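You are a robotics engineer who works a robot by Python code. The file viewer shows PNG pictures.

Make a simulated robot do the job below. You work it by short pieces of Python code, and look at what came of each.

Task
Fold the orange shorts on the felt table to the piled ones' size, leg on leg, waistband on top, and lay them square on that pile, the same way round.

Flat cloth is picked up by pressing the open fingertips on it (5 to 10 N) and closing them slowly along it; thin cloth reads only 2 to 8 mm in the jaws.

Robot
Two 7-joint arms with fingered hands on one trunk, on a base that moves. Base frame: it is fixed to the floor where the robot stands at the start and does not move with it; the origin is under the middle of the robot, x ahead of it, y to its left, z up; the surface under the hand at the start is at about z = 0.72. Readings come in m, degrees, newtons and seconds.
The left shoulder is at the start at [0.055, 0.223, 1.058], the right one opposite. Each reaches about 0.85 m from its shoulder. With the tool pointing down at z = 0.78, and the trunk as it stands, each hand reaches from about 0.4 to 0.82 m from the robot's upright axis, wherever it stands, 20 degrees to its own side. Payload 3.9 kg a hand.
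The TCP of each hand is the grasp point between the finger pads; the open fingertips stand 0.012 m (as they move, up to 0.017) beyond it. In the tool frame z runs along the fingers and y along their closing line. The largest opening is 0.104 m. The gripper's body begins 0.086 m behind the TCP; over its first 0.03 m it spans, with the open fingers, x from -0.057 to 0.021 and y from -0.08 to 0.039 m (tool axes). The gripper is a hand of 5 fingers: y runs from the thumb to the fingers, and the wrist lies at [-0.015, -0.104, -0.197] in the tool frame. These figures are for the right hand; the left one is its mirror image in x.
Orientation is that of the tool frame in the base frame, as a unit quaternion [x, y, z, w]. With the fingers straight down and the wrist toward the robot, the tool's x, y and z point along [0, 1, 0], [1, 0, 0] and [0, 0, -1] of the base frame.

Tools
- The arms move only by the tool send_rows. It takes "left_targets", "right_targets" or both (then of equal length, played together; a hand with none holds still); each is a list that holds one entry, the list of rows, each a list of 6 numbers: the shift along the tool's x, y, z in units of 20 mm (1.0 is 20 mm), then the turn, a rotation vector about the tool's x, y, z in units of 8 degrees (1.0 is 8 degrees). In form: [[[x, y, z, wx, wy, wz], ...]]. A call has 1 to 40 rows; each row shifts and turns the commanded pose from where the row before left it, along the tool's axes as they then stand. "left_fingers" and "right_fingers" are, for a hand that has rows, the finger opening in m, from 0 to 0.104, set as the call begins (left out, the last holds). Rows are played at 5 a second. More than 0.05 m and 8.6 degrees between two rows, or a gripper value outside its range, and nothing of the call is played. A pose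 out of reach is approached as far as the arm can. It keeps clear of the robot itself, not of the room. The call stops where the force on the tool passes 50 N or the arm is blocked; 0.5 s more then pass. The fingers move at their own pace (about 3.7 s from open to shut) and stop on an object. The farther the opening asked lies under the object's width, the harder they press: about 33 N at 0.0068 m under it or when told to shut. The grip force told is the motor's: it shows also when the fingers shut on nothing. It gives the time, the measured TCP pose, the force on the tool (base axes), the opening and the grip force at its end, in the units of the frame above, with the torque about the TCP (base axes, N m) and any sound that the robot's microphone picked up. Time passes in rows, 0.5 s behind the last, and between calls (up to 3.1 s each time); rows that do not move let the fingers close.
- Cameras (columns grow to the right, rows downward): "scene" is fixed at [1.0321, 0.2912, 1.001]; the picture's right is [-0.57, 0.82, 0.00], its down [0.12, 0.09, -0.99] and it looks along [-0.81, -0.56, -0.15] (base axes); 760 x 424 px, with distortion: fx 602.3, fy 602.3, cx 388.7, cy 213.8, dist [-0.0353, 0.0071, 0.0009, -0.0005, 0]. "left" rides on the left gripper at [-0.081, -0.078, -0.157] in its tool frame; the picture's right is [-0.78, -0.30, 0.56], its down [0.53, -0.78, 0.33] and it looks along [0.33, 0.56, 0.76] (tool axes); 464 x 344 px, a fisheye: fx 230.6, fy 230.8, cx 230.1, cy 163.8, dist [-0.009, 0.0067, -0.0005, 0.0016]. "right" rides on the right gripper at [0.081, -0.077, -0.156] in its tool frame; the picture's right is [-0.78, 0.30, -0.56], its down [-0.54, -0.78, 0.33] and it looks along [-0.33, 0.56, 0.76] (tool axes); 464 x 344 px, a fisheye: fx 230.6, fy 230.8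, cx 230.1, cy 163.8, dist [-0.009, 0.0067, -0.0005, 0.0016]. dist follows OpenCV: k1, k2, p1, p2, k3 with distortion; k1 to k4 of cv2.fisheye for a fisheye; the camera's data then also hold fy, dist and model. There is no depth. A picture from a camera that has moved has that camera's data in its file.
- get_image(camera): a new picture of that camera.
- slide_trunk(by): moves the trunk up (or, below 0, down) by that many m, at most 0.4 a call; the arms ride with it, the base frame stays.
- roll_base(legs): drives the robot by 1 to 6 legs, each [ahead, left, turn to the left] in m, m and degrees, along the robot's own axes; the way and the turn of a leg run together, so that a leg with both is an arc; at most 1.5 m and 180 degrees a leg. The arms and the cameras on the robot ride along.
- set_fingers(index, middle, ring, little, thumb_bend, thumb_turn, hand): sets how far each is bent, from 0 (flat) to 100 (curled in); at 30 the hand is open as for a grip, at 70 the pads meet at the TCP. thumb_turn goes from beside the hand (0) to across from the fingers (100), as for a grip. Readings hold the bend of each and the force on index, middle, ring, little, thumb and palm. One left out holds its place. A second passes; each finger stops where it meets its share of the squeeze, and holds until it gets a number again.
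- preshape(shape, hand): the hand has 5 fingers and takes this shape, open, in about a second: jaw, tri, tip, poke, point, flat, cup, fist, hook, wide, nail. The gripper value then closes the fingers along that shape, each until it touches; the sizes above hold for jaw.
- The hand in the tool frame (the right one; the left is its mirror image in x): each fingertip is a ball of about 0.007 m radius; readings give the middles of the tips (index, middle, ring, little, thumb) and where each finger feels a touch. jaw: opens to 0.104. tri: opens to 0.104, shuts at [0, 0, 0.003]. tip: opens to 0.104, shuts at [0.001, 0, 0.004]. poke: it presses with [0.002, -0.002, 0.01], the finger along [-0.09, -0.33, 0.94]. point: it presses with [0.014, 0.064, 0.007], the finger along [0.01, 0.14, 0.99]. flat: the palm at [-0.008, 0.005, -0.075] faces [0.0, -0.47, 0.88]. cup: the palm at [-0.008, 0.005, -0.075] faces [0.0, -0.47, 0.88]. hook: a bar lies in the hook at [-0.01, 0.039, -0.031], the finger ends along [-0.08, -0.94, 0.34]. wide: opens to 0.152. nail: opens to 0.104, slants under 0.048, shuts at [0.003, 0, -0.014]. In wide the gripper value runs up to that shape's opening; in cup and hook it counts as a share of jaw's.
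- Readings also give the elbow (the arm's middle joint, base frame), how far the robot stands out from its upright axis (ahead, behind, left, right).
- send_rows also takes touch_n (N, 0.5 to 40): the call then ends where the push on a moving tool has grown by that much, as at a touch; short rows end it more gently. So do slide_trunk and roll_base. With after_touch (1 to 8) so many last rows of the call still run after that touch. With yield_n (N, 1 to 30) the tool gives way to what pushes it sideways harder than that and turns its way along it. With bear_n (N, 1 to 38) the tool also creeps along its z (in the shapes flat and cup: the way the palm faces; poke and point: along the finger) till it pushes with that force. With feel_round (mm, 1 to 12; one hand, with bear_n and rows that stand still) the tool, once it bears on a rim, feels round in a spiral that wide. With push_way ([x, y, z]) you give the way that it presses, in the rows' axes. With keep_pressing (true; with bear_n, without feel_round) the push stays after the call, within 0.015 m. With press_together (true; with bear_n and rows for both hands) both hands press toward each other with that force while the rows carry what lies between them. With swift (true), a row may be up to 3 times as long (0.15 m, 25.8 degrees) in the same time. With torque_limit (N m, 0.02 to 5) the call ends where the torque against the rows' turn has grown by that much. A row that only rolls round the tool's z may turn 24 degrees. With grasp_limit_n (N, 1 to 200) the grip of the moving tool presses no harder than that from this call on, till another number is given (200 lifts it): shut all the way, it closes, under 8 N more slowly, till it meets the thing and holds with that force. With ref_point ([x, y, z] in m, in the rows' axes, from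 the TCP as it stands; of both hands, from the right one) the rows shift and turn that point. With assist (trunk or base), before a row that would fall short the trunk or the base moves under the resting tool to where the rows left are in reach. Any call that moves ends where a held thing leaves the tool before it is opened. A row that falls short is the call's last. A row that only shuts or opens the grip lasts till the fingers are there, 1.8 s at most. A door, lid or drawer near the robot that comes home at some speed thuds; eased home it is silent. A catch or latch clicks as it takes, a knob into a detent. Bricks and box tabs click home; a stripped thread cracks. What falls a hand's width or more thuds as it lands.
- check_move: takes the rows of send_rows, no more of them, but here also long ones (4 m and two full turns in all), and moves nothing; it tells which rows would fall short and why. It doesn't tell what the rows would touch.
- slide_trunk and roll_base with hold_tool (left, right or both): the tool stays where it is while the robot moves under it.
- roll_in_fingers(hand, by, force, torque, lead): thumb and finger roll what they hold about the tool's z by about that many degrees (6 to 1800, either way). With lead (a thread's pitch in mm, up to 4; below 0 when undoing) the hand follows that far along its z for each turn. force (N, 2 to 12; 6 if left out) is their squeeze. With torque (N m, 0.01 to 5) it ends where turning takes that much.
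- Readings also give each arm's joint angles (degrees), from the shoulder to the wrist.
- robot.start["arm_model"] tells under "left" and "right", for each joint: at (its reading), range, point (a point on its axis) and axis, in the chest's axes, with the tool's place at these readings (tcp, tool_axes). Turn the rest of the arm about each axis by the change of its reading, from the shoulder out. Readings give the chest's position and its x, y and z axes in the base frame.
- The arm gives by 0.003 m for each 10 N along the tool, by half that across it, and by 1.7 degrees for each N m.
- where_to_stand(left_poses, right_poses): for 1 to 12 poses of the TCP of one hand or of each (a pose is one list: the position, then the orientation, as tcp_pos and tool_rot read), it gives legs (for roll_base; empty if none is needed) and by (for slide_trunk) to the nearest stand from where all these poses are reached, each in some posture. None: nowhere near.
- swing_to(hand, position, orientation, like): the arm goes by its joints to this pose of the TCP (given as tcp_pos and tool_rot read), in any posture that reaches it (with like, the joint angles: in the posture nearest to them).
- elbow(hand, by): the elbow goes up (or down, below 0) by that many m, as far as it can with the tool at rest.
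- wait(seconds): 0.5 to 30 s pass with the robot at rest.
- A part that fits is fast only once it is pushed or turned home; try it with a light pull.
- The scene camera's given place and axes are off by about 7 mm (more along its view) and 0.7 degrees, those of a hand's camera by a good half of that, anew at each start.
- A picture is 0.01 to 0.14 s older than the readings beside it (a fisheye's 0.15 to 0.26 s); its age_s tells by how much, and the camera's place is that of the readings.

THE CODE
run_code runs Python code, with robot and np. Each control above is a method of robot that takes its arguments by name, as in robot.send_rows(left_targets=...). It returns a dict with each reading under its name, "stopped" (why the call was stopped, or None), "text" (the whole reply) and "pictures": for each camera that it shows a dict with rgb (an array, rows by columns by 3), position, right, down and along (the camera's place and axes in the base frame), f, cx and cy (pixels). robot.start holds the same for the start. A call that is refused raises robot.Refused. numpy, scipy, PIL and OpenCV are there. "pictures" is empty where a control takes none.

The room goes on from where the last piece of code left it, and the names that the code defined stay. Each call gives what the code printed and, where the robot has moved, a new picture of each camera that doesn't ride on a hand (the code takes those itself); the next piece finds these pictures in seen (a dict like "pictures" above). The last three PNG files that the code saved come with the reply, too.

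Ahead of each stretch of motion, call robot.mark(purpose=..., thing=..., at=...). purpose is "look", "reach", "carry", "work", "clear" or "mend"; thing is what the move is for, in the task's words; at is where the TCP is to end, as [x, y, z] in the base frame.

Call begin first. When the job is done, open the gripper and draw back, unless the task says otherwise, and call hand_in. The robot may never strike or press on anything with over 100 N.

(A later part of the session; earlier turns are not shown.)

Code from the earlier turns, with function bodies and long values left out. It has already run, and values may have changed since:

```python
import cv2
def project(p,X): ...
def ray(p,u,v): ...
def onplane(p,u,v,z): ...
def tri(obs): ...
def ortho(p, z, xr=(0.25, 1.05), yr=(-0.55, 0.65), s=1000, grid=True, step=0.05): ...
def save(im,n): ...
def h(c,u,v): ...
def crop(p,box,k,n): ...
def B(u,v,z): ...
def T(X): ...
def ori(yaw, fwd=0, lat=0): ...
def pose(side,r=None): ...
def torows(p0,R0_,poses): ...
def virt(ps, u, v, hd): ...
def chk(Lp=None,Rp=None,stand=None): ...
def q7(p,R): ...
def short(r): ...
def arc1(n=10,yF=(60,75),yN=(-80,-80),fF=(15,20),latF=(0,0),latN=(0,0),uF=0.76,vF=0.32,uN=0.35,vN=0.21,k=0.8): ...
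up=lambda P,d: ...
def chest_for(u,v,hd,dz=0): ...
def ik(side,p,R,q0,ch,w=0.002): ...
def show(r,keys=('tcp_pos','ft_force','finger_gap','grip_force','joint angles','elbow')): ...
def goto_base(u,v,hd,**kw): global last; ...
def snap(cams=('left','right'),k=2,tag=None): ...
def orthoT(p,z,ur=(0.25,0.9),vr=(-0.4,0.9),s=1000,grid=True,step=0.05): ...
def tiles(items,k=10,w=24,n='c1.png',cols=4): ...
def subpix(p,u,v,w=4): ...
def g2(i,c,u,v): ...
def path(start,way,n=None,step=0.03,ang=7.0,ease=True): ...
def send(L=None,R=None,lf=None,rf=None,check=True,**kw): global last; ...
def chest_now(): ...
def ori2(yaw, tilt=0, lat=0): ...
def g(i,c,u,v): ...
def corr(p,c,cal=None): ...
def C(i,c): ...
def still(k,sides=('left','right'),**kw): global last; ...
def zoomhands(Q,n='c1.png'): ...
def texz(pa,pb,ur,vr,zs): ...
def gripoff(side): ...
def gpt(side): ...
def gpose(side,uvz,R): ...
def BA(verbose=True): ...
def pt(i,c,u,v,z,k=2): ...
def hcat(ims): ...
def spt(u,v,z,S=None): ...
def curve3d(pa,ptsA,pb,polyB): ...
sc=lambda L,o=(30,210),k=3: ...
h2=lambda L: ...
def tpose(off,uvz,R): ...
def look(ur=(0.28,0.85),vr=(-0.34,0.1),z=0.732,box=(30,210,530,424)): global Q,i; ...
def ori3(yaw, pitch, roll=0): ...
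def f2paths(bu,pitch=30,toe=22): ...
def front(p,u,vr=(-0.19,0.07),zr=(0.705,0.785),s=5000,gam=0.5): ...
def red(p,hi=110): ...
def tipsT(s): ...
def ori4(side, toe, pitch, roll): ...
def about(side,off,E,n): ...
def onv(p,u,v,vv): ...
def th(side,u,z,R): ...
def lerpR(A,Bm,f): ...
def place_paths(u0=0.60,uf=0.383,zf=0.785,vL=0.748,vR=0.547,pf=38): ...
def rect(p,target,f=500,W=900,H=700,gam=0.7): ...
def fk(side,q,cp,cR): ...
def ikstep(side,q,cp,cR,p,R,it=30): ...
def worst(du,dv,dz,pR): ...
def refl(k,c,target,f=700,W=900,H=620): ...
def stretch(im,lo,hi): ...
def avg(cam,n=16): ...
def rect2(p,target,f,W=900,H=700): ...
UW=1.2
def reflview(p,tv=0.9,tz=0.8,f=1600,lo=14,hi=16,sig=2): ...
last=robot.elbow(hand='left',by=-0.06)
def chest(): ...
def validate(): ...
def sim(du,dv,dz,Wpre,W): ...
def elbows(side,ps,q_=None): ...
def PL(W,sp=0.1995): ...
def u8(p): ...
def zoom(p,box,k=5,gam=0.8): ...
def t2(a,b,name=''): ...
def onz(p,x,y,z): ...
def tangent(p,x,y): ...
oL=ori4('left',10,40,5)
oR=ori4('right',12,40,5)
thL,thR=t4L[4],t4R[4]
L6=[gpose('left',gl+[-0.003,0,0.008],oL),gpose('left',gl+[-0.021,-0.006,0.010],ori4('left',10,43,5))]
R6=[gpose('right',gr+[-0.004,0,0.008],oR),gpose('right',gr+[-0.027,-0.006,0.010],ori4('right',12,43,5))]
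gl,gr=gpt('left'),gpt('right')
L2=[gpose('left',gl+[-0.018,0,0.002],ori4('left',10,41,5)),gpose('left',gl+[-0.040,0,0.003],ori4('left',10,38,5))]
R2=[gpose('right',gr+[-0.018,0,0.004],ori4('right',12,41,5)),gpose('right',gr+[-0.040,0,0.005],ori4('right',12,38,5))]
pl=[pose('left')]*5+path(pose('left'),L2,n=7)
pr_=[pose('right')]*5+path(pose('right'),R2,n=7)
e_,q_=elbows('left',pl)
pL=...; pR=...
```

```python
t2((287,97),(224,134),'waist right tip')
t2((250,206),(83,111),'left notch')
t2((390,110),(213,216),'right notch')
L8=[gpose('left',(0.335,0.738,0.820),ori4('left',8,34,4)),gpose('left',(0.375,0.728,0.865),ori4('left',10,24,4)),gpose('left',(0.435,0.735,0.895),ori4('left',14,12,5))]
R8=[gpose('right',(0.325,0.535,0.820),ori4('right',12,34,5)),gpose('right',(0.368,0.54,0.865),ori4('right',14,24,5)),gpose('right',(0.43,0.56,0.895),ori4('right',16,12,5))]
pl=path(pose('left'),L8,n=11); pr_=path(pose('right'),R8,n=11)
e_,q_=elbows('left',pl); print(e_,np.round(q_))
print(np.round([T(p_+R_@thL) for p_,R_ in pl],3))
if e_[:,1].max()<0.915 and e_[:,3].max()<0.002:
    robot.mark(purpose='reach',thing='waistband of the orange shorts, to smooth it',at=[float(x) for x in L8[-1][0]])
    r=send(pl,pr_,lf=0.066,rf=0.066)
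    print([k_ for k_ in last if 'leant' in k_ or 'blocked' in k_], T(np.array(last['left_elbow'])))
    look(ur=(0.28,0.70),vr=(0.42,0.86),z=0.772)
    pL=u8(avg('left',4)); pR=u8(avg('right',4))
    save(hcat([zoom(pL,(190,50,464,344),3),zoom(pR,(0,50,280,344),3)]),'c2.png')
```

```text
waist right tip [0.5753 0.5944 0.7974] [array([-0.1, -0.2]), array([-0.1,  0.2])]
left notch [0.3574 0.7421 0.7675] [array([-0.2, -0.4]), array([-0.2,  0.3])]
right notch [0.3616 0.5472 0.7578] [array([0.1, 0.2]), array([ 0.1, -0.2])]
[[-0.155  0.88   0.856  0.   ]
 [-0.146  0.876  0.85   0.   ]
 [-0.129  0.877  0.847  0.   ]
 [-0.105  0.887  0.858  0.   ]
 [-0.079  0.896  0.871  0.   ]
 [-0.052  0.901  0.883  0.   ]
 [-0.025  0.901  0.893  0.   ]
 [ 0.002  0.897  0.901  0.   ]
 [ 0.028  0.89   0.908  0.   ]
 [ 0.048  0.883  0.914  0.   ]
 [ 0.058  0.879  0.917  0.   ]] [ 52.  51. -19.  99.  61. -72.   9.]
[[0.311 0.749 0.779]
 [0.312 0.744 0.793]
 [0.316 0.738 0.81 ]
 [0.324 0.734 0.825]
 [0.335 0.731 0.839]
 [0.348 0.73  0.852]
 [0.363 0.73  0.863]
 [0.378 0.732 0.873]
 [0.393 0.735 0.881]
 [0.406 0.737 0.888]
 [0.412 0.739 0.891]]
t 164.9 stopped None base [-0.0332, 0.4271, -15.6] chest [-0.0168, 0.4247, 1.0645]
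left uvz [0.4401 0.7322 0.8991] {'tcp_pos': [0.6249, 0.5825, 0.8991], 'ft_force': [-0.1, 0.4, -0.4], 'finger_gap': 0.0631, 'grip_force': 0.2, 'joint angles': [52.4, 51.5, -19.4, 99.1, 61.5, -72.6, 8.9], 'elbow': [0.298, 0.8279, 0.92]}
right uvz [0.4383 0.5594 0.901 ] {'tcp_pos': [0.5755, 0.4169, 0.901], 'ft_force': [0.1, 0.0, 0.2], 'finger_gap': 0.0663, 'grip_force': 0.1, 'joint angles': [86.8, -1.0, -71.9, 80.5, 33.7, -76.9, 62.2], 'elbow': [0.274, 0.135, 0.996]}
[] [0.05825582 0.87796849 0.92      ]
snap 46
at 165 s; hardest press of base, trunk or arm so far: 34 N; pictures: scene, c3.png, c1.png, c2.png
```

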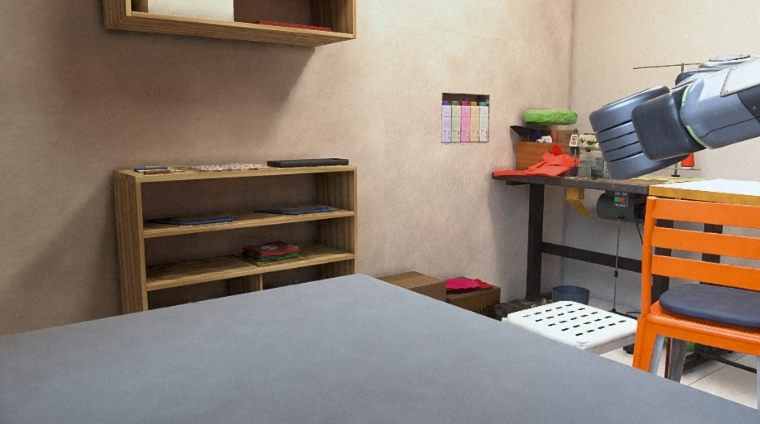

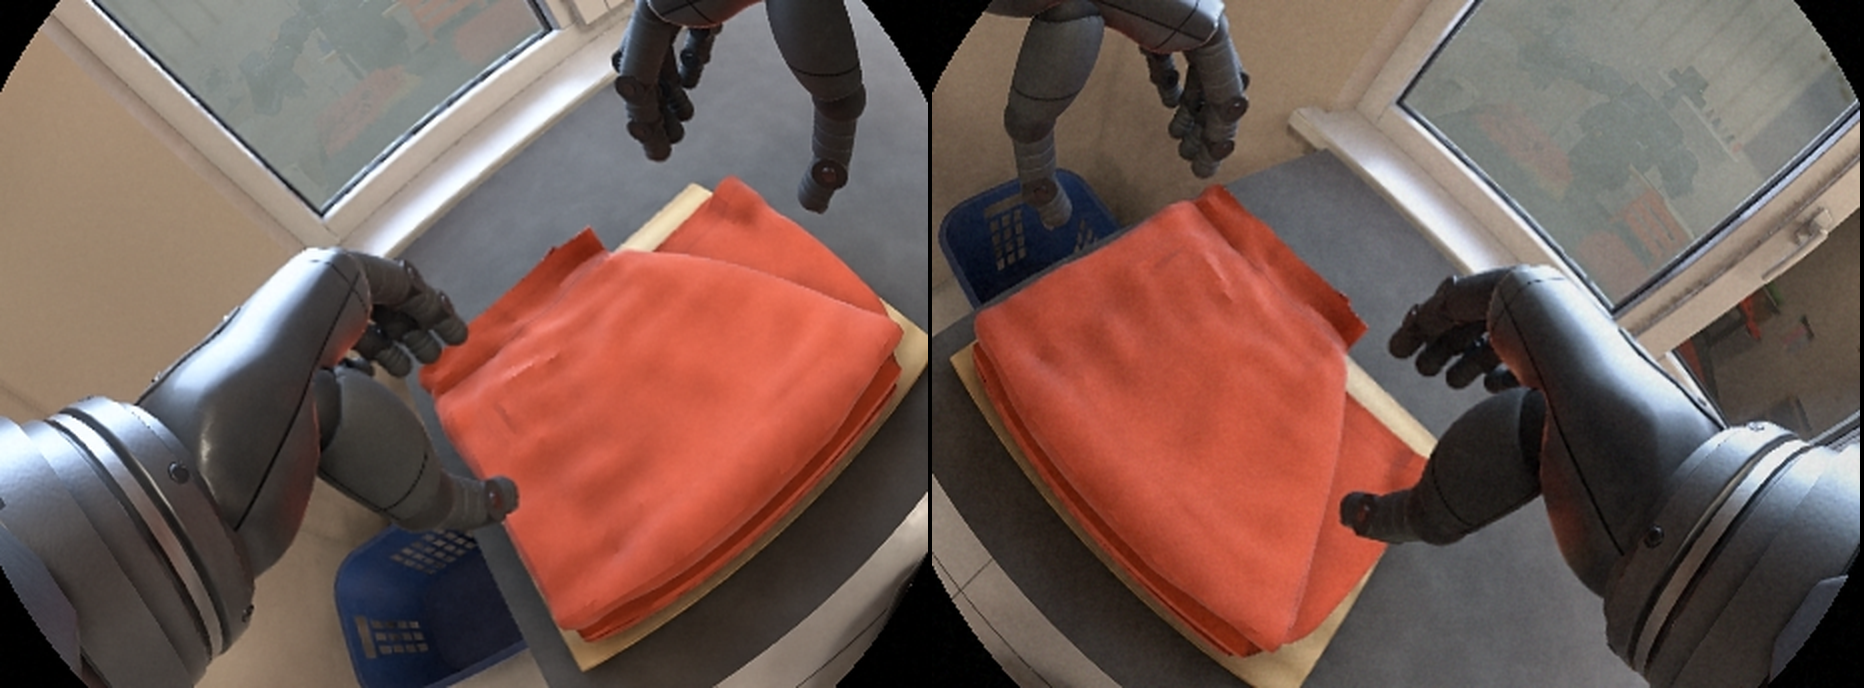

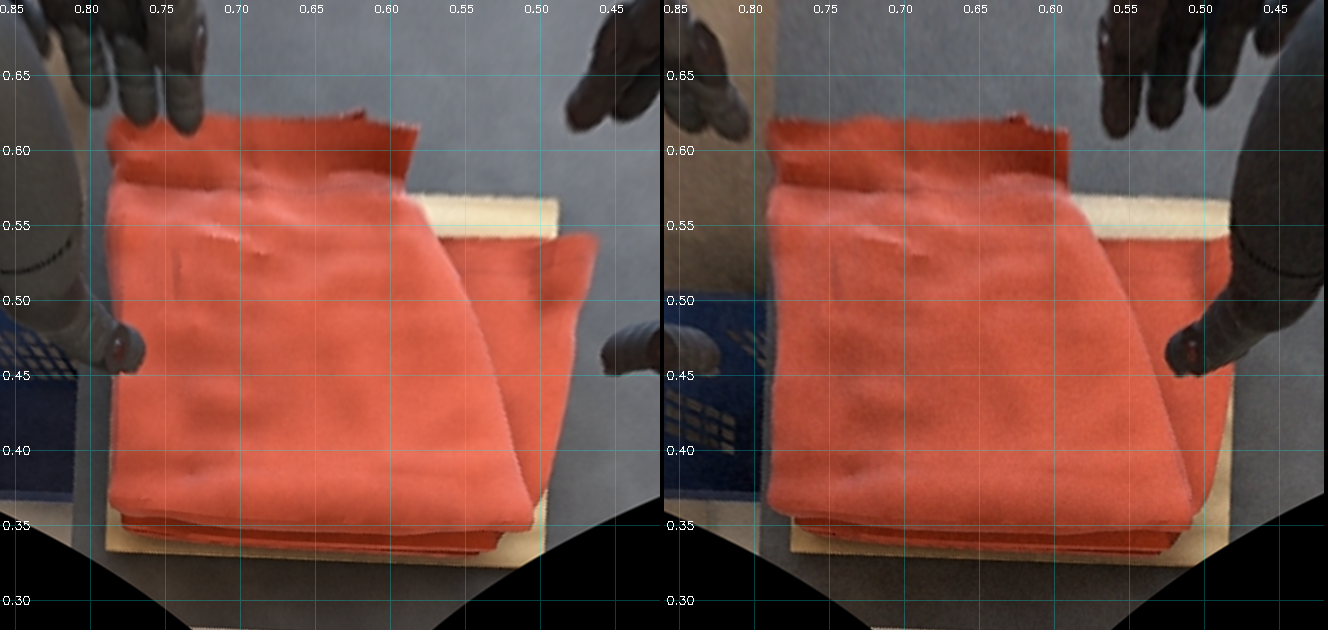

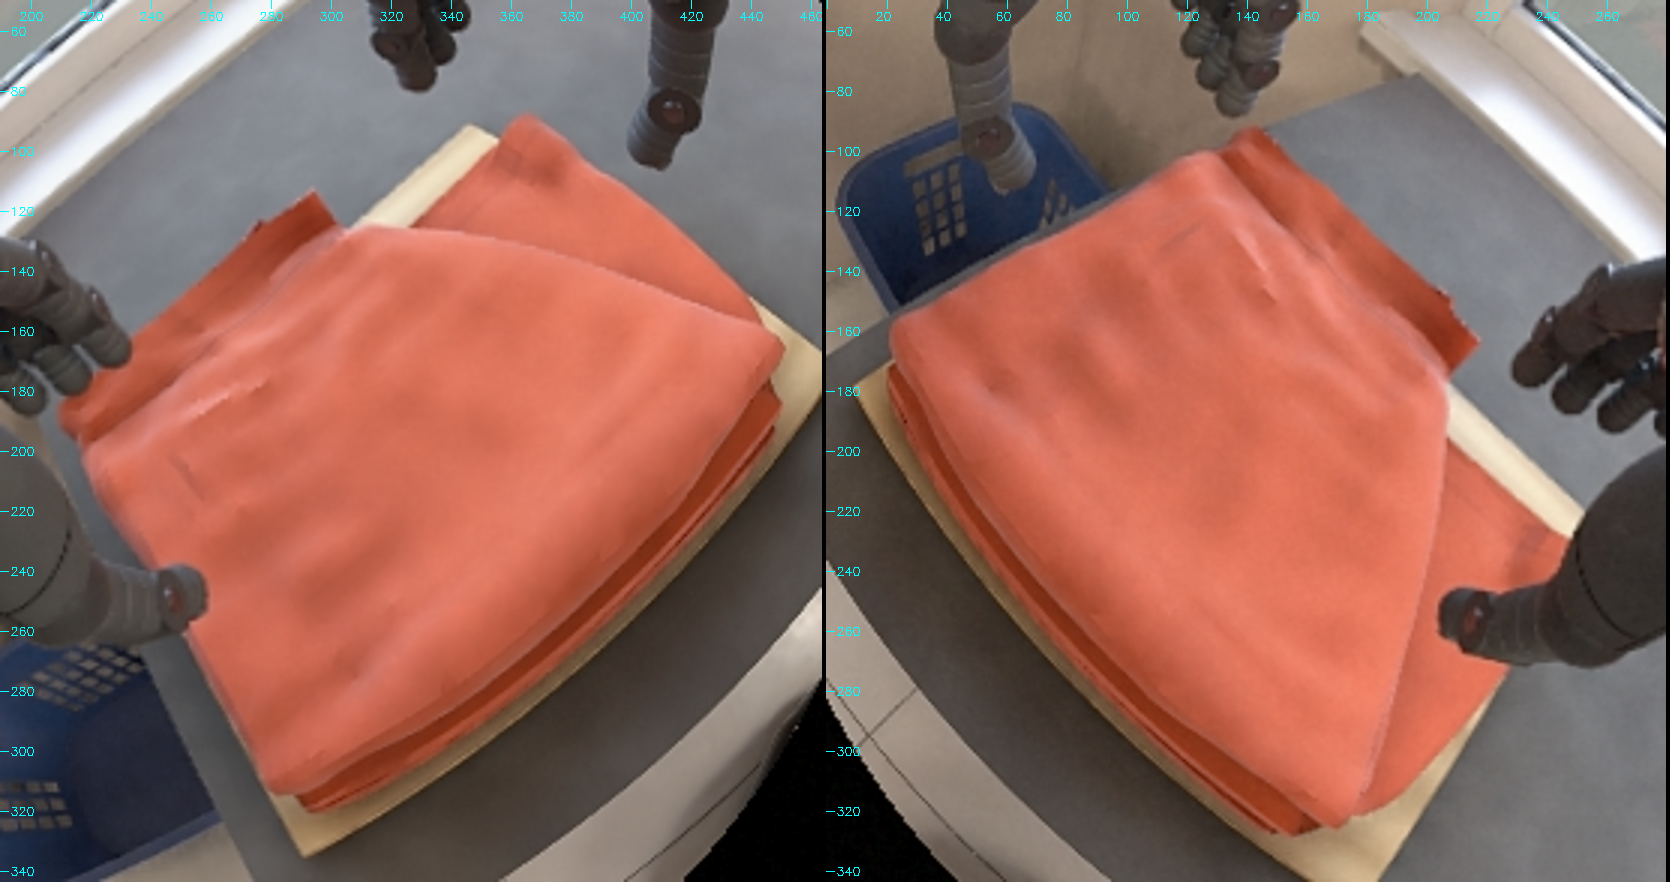

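```python
t2((294,113),(217,163),'waist right tip')
t2((277,123),(206,145),'waist jag')
t2((209,186),(143,92),'waist left tip')
t2((304,126),(206,177),'waist right base (occluded by crest)')
t2((216,196),(131,100),'waist left base')
t2((278,177),(149,149),'mark 1')
t2((254,188),(138,127),'mark 2')
t2((250,205),(119,127),'mark 3')
t2((451,166),(170,325),'nose right end')
t2((280,313),(22,160),'nose left end')
t2((291,319),(21,178),'pile near-left')
t2((292,335),(8,179),'board near-left')
t2((360,103),(232,233),'hem crease')
save(hcat([zoom(pL,(195,100,330,215),6),zoom(pR,(110,80,230,195),6)]),'c2.png')
pa=avg('right'); pb=avg('left')
def rv(p,lo=16,hi=20):
    im,pr=rect2(p,B(2*UW-0.58,0.66,0.80),2600,900,500)
    im=cv2.GaussianBlur(im,(0,0),2); med=np.median(im[150:350,300:600].reshape(-1,3),axis=0)
    return np.clip((im-(med-lo))/(lo+hi)*255,0,255).astype(np.uint8)
save(hcat([rv(pb),rv(pa)]),'c1.png')
```

```text
waist right tip [0.5841 0.5925 0.7989] [array([0.2, 0.2]), array([ 0.2, -0.2])]
waist jag [0.5891 0.6253 0.8049] [array([-0.5, -0.5]), array([-0.5,  0.5])]
waist left tip [0.6062 0.7818 0.7835] [array([0.1, 0.1]), array([ 0.1, -0.1])]
waist right base (occluded by crest) [0.5752 0.5903 0.7679] [array([0.7, 0.7]), array([ 0.6, -0.8])]
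waist left base [0.5754 0.7793 0.7811] [array([1., 1.]), array([ 0.8, -1. ])]
mark 1 [0.5215 0.6831 0.7833] [array([0., 0.]), array([ 0., -0.])]
mark 2 [0.5301 0.72   0.7912] [array([-0.3, -0.3]), array([-0.3,  0.3])]
mark 3 [0.5097 0.7393 0.7884] [array([1. , 1.1]), array([ 0.9, -1.1])]
nose right end [0.3468 0.5128 0.7795] [array([-0.4, -0.4]), array([-0.4,  0.5])]
nose left end [0.3637 0.7861 0.774 ] [array([0.6, 0.8]), array([ 0.7, -0.6])]
pile near-left [0.356  0.7933 0.7256] [array([0.7, 1. ]), array([ 0.9, -0.8])]
board near-left [0.336  0.8029 0.7292] [array([0.2, 0.3]), array([ 0.3, -0.2])]
hem crease [0.5135 0.5068 0.7822] [array([1.5, 1.4]), array([ 1.3, -1.7])]
at 165 s; hardest press of base, trunk or arm so far: 34 N; pictures: c2.png, c1.png
```

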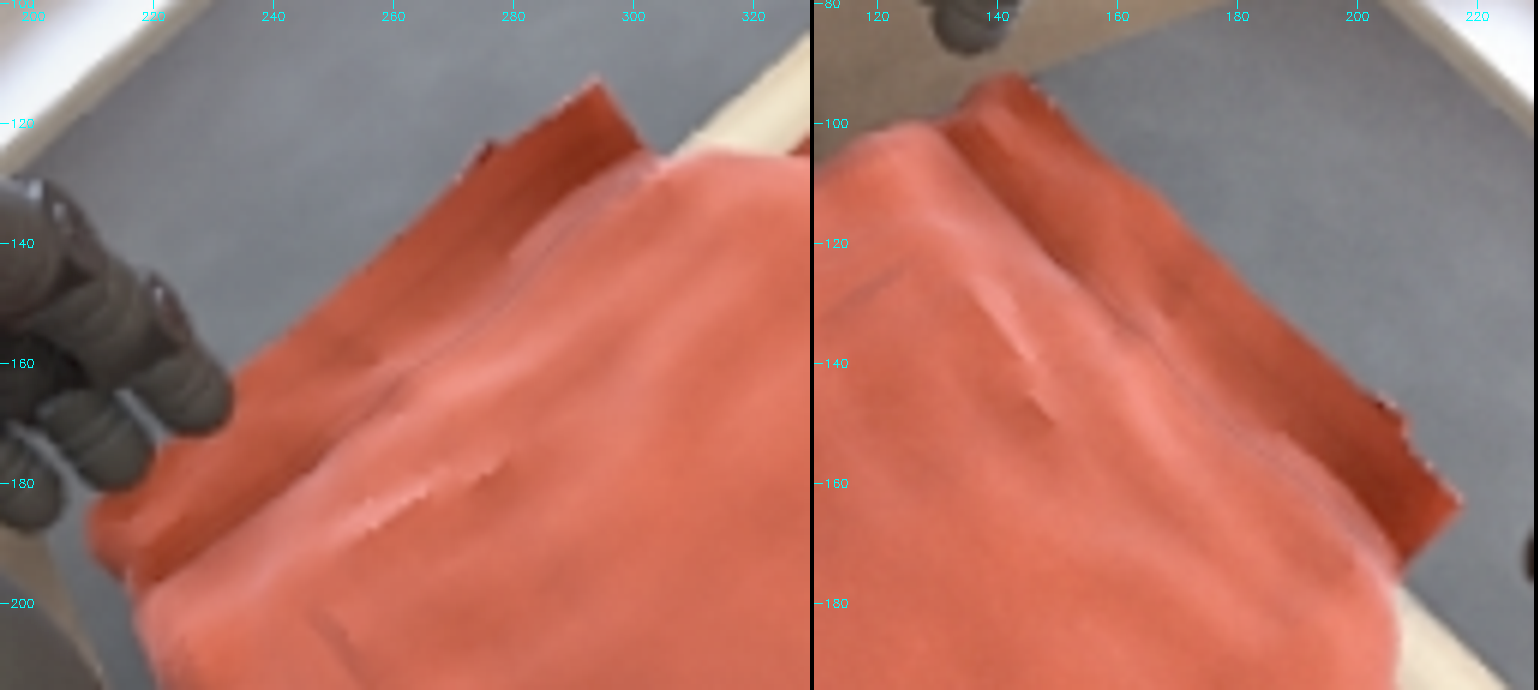

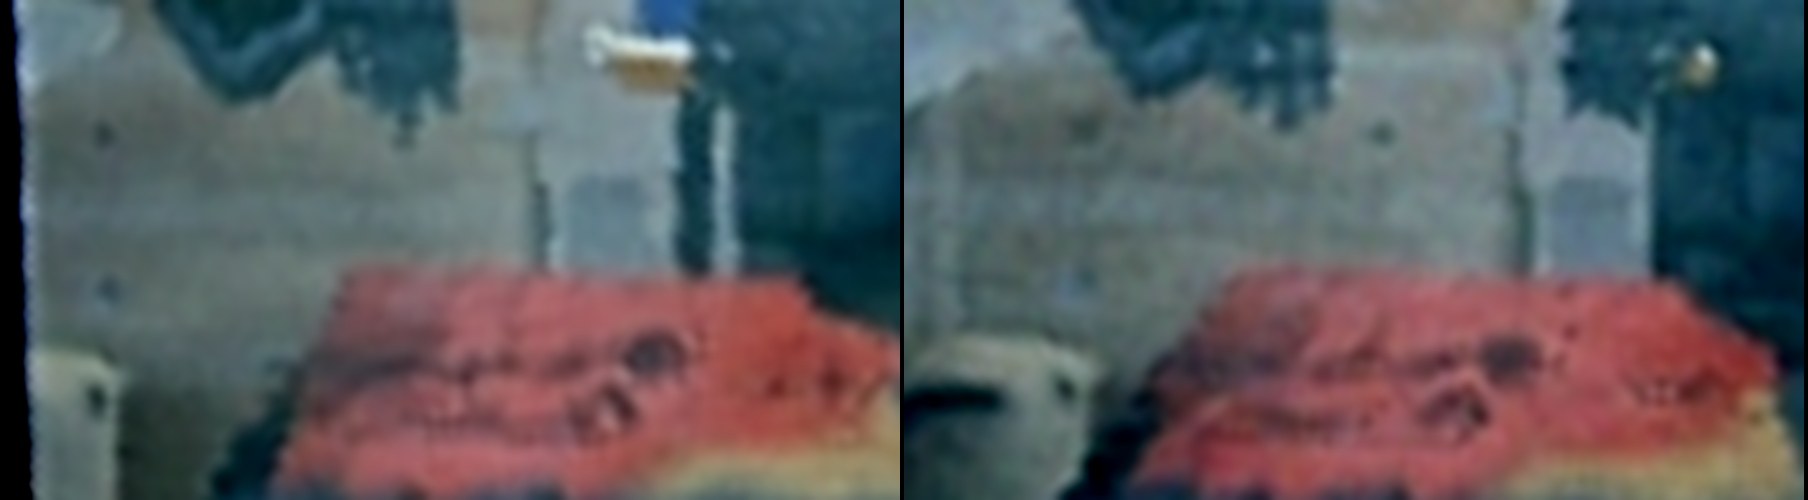

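```python
mid=np.array([0.011,0.0065,0.004])   # left middle fingertip, hand shut
oP=ori4('left',15,8,0)
L9=[tpose(mid,(0.515,0.685,0.865),ori4('left',15,10,3)),tpose(mid,(0.553,0.637,0.818),oP),tpose(mid,(0.568,0.630,0.800),oP)]
L10=[tpose(mid,(0.588,0.628,0.783),oP),tpose(mid,(0.596,0.628,0.770),oP),tpose(mid,(0.597,0.628,0.760),oP)]
R9=[gpose('right',(0.42,0.48,0.925),ori4('right',14,10,3)),gpose('right',(0.39,0.36,0.95),ori4('right',10,8,0))]
pl=path(pose('left'),L9,n=12); pr_=path(pose('right'),R9,n=12)
al=pl+path(L9[-1],L10,n=8,ease=False)
e_,q_=elbows('left',al); print(e_[::2],np.round(q_))
print(short(chk(al,pr_+[pr_[-1]]*8)))
```

```text
[[0.066 0.876 0.917 0.   ]
 [0.091 0.855 0.914 0.   ]
 [0.115 0.832 0.912 0.   ]
 [0.133 0.809 0.909 0.   ]
 [0.146 0.786 0.905 0.   ]
 [0.157 0.767 0.903 0.   ]
 [0.162 0.758 0.903 0.   ]
 [0.167 0.75  0.905 0.   ]
 [0.171 0.743 0.907 0.   ]
 [0.173 0.737 0.906 0.   ]] [ 66.  21. -38.  56.  42. -55.   1.]
every row is in reach
at 165 s; hardest press of base, trunk or arm so far: 34 N; pictures: scene
```

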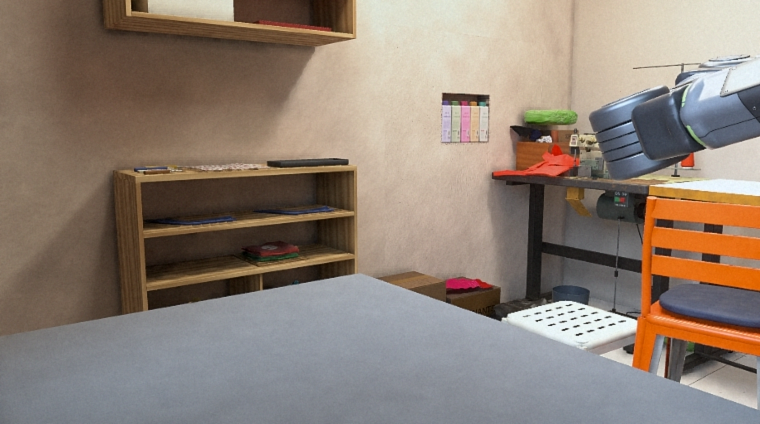

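```python
robot.mark(purpose='reach',thing='raised end of the waistband',at=[float(x) for x in L9[-1][0]])
r=send(path(pose('left'),L9,n=13),path(pose('right'),R9,n=13),lf=0.0,rf=0.08)
print(np.round(tipsT('left'),4))
if r is not None and r['stopped'] is None:
    robot.mark(purpose='work',thing='waistband of the orange shorts, pressed flat',at=[float(x) for x in L10[-1][0]])
    r=send(path(pose('left'),L10,n=9,ease=False,step=0.005),None,touch_n=6)
    print(np.round(tipsT('left'),4),last['left_finger forces'])
look(ur=(0.28,0.70),vr=(0.42,0.86),z=0.772)
pL=u8(avg('left',4)); pR=u8(avg('right',4))
save(hcat([zoom(pL,(150,100,400,344),3),zoom(pR,(0,0,240,244),3)]),'c2.png')
```

```text
t 168.2 stopped None base [-0.0332, 0.4271, -15.6] chest [-0.0168, 0.4229, 1.0645]
left uvz [0.5585 0.62   0.8024] {'tcp_pos': [0.7078, 0.442, 0.8024], 'ft_force': [0.1, 0.2, -0.4], 'finger_gap': 0.0, 'grip_force': 8.4, 'joint angles': [64.4, 26.2, -36.1, 70.5, 41.4, -63.7, 6.8], 'elbow': [0.36, 0.688, 0.902]}
right uvz [0.3994 0.3574 0.9541] {'tcp_pos': [0.4825, 0.2335, 0.9541], 'ft_force': [0.3, 0.0, 0.2], 'finger_gap': 0.0804, 'grip_force': 0.0, 'joint angles': [89.1, 26.8, -63.4, 108.9, 46.9, -93.4, 59.6], 'elbow': [0.209, -0.009, 1.016]}
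[[0.5623 0.6128 0.7975]
 [0.5652 0.6299 0.7985]
 [0.5695 0.6444 0.802 ]
 [0.6089 0.6507 0.8206]
 [0.5519 0.6217 0.7974]]
t 170.8 stopped None base [-0.0332, 0.4271, -15.6] chest [-0.0174, 0.4228, 1.0646]
left uvz [0.5869 0.6196 0.7656] {'tcp_pos': [0.7349, 0.4338, 0.7656], 'ft_force': [-0.8, 0.5, 3.3], 'finger_gap': 0.0, 'grip_force': 13.6, 'joint angles': [66.0, 21.5, -36.7, 57.4, 41.8, -55.9, 0.8], 'elbow': [0.366, 0.66, 0.904]}
right uvz [0.3993 0.3574 0.9542] {'tcp_pos': [0.4823, 0.2335, 0.9542], 'ft_force': [0.1, 0.1, 0.2], 'finger_gap': 0.0804, 'grip_force': 0.0, 'joint angles': [89.1, 26.8, -63.5, 108.9, 46.9, -93.3, 59.5], 'elbow': [0.209, -0.009, 1.016]}
[[0.5887 0.6136 0.7624]
 [0.5894 0.6316 0.7623]
 [0.5942 0.6453 0.7646]
 [0.6316 0.6508 0.7823]
 [0.5841 0.6225 0.7628]] [0.0, 0.0, 0.0, 0.0, 0.0, 0.0]
snap 47
at 171 s; hardest press of base, trunk or arm so far: 34 N; pictures: scene, c3.png, c1.png, c2.png
```

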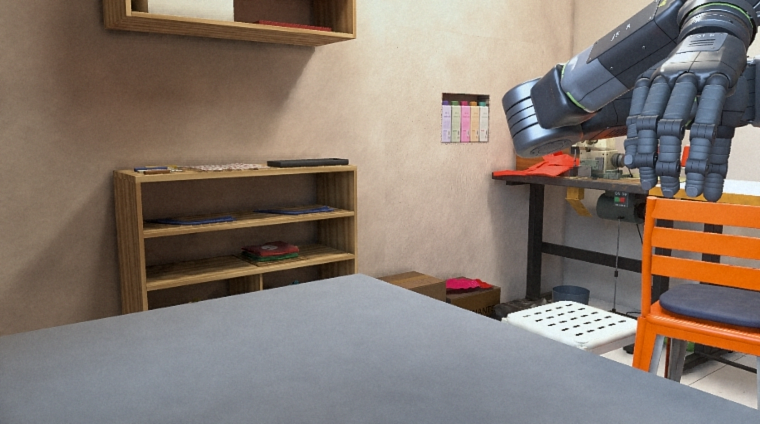

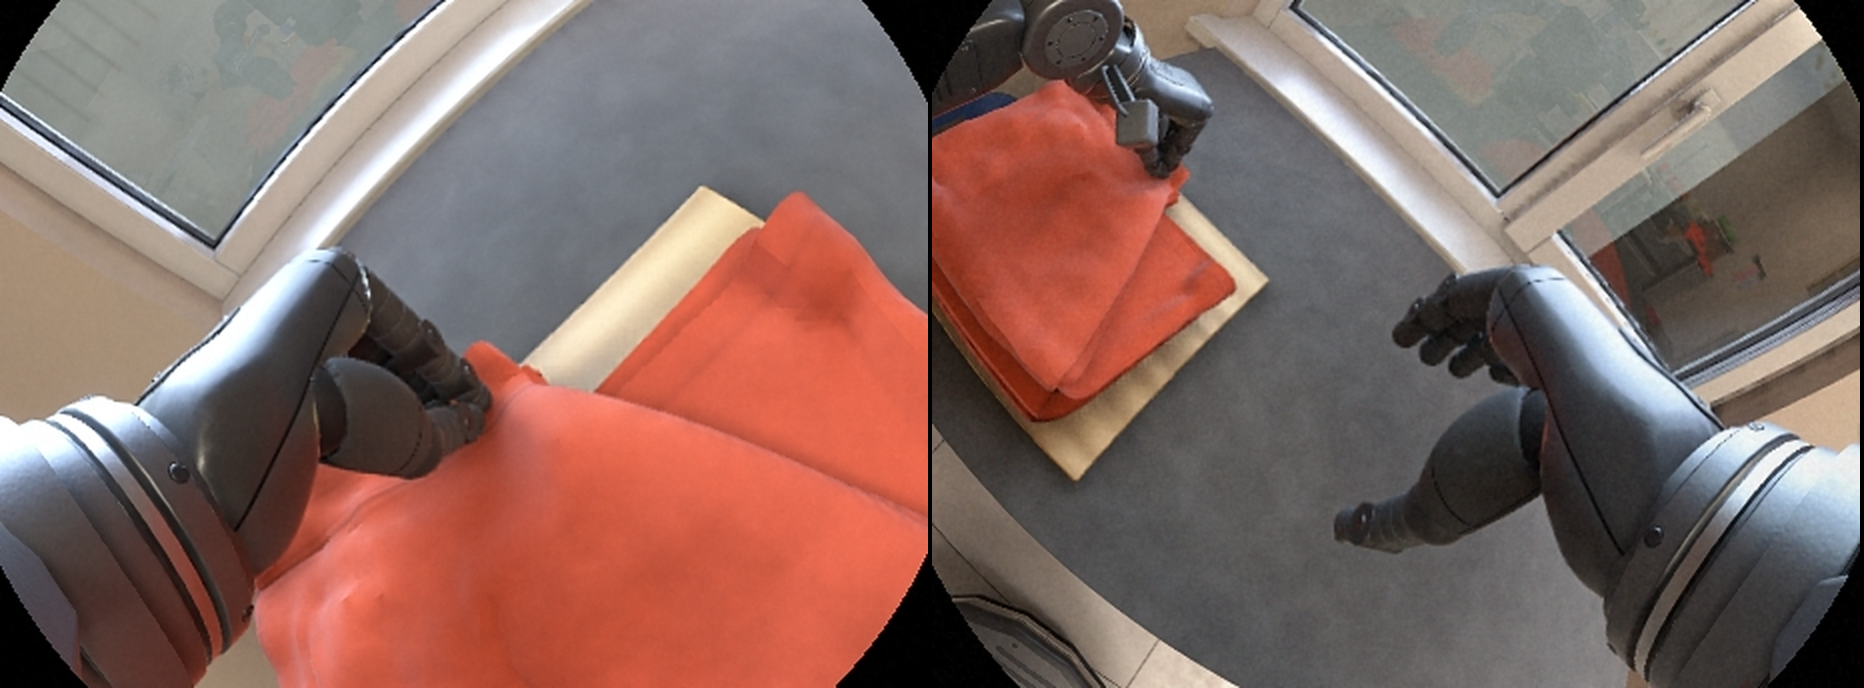

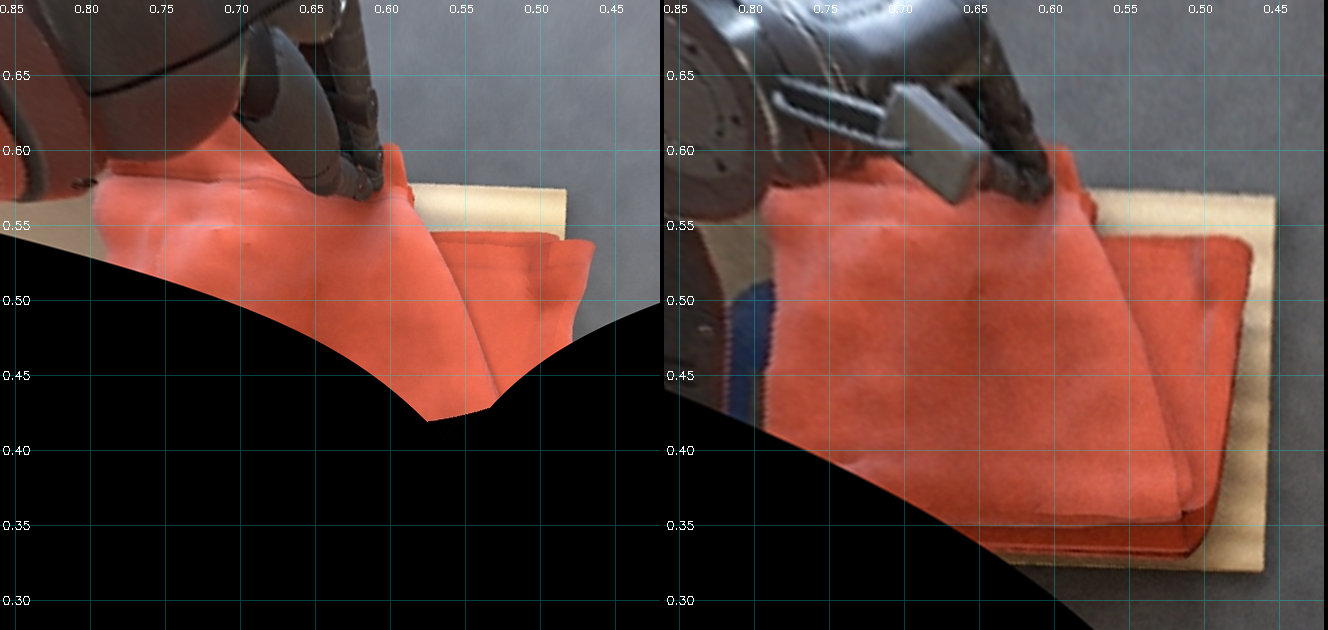

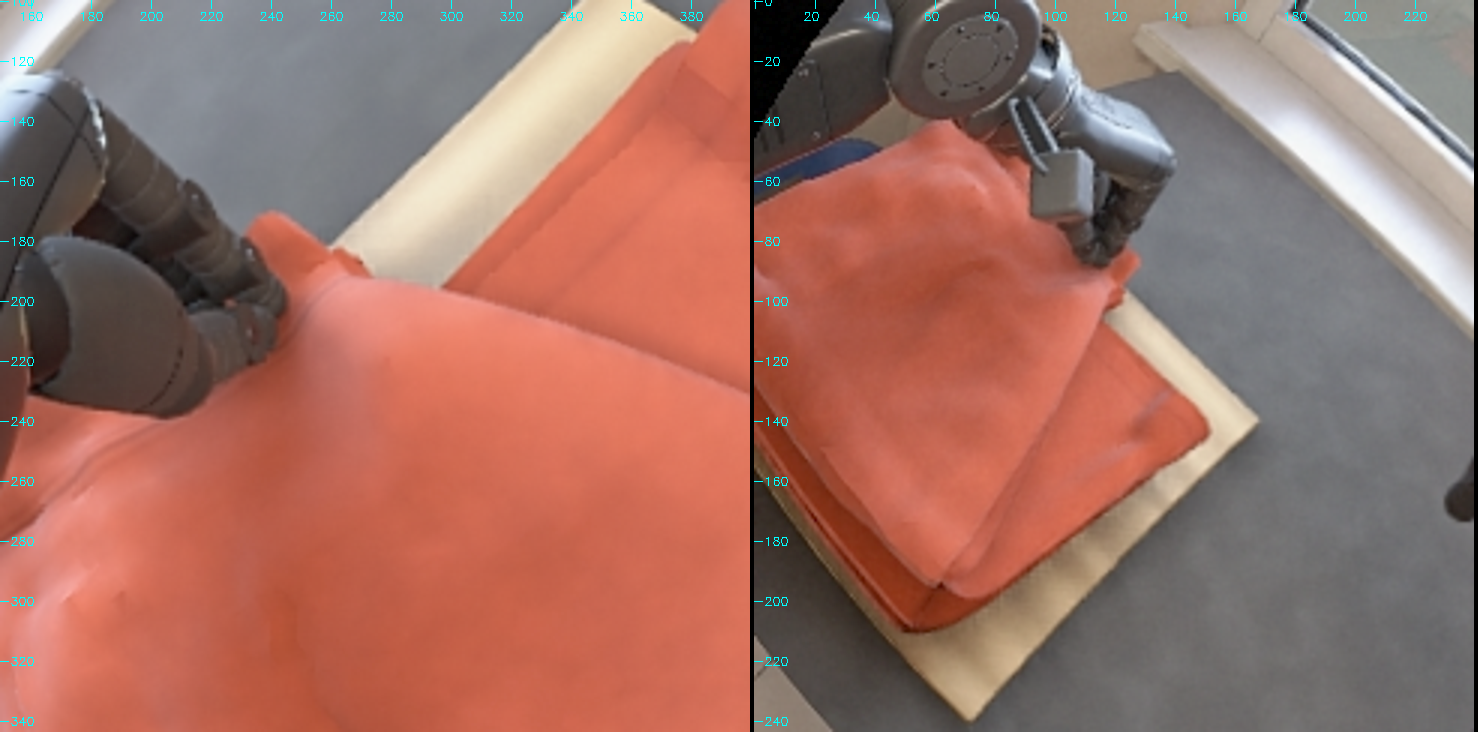

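```python
p0_,R0_=pose('left')
S1=[(p0_+B(0.012,0,0.0),R0_),(p0_+B(0.018,0,0.008),R0_),(p0_+B(0.016,0.002,0.05),R0_)]
pl=[(p0_+B(d_,0,0),R0_) for d_ in (0.003,0.007,0.011)]+[(p0_+B(0.015,0,0.002),R0_),(p0_+B(0.018,0,0.009),R0_),(p0_+B(0.019,0,0.021),R0_),(p0_+B(0.017,0.001,0.038),R0_),(p0_+B(0.013,0.002,0.055),R0_)]
L11=[gpose('left',(0.54,0.645,0.885),ori4('left',10,8,0)),gpose('left',(0.41,0.675,0.96),ori4('left',0,5,0))]
e_,q_=elbows('left',pl+path(pl[-1],L11,n=12)); print(e_[:,1].max(),e_[-1],np.round(q_))
robot.mark(purpose='work',thing='waistband of the orange shorts, smoothed',at=[float(x) for x in pl[-1][0]])
r=send(pl,None)
if r is not None and r['stopped'] is None and e_[:,1].max()<0.9:
    robot.mark(purpose='clear',thing='folded orange shorts on the pile',at=[float(x) for x in L11[-1][0]])
    pl=path(pose('left'),L11,n=14)
    r=send(pl,None,lf=0.08)
print([k_ for k_ in last if 'leant' in k_ or 'blocked' in k_])
look(ur=(0.28,0.70),vr=(0.42,0.86),z=0.772)
pL=u8(avg('left',6)); pR=u8(avg('right',6))
save(hcat([zoom(pL,(200,85,464,320),4),zoom(pR,(0,10,200,245),4)]),'c2.png')
```

```text
0.836 [0.128 0.836 0.945 0.   ] [  68.   41.  -27.  107.   45. -101.   32.]
t 173.6 stopped None base [-0.0332, 0.4271, -15.6] chest [-0.0167, 0.4227, 1.0645]
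left uvz [0.6006 0.6217 0.8181] {'tcp_pos': [0.7487, 0.4321, 0.8181], 'ft_force': [-0.1, 0.4, -0.7], 'finger_gap': 0.0, 'grip_force': 2.9, 'joint angles': [72.0, 20.6, -35.8, 55.1, 42.9, -60.7, -0.4], 'elbow': [0.38, 0.651, 0.933]}
right uvz [0.3995 0.3575 0.9542] {'tcp_pos': [0.4826, 0.2335, 0.9542], 'ft_force': [0.2, 0.0, 0.2], 'finger_gap': 0.0804, 'grip_force': 0.1, 'joint angles': [89.1, 26.8, -63.4, 109.0, 46.9, -93.4, 59.6], 'elbow': [0.209, -0.009, 1.016]}
t 176.9 stopped None base [-0.0332, 0.4271, -15.6] chest [-0.0175, 0.4234, 1.0652]
left uvz [0.4141 0.6742 0.9638] {'tcp_pos': [0.5839, 0.5339, 0.9638], 'ft_force': [0.0, 0.3, -0.3], 'finger_gap': 0.0792, 'grip_force': 0.0, 'joint angles': [68.1, 41.5, -27.2, 107.6, 45.7, -100.8, 31.9], 'elbow': [0.352, 0.769, 0.946]}
right uvz [0.3994 0.358  0.9542] {'tcp_pos': [0.4826, 0.234, 0.9542], 'ft_force': [0.2, 0.0, 0.1], 'finger_gap': 0.0804, 'grip_force': 0.1, 'joint angles': [89.0, 26.8, -63.5, 108.8, 46.8, -93.2, 59.5], 'elbow': [0.209, -0.009, 1.017]}
[]
snap 48
at 177 s; hardest press of base, trunk or arm so far: 34 N; pictures: scene, c3.png, c1.png, c2.png
```

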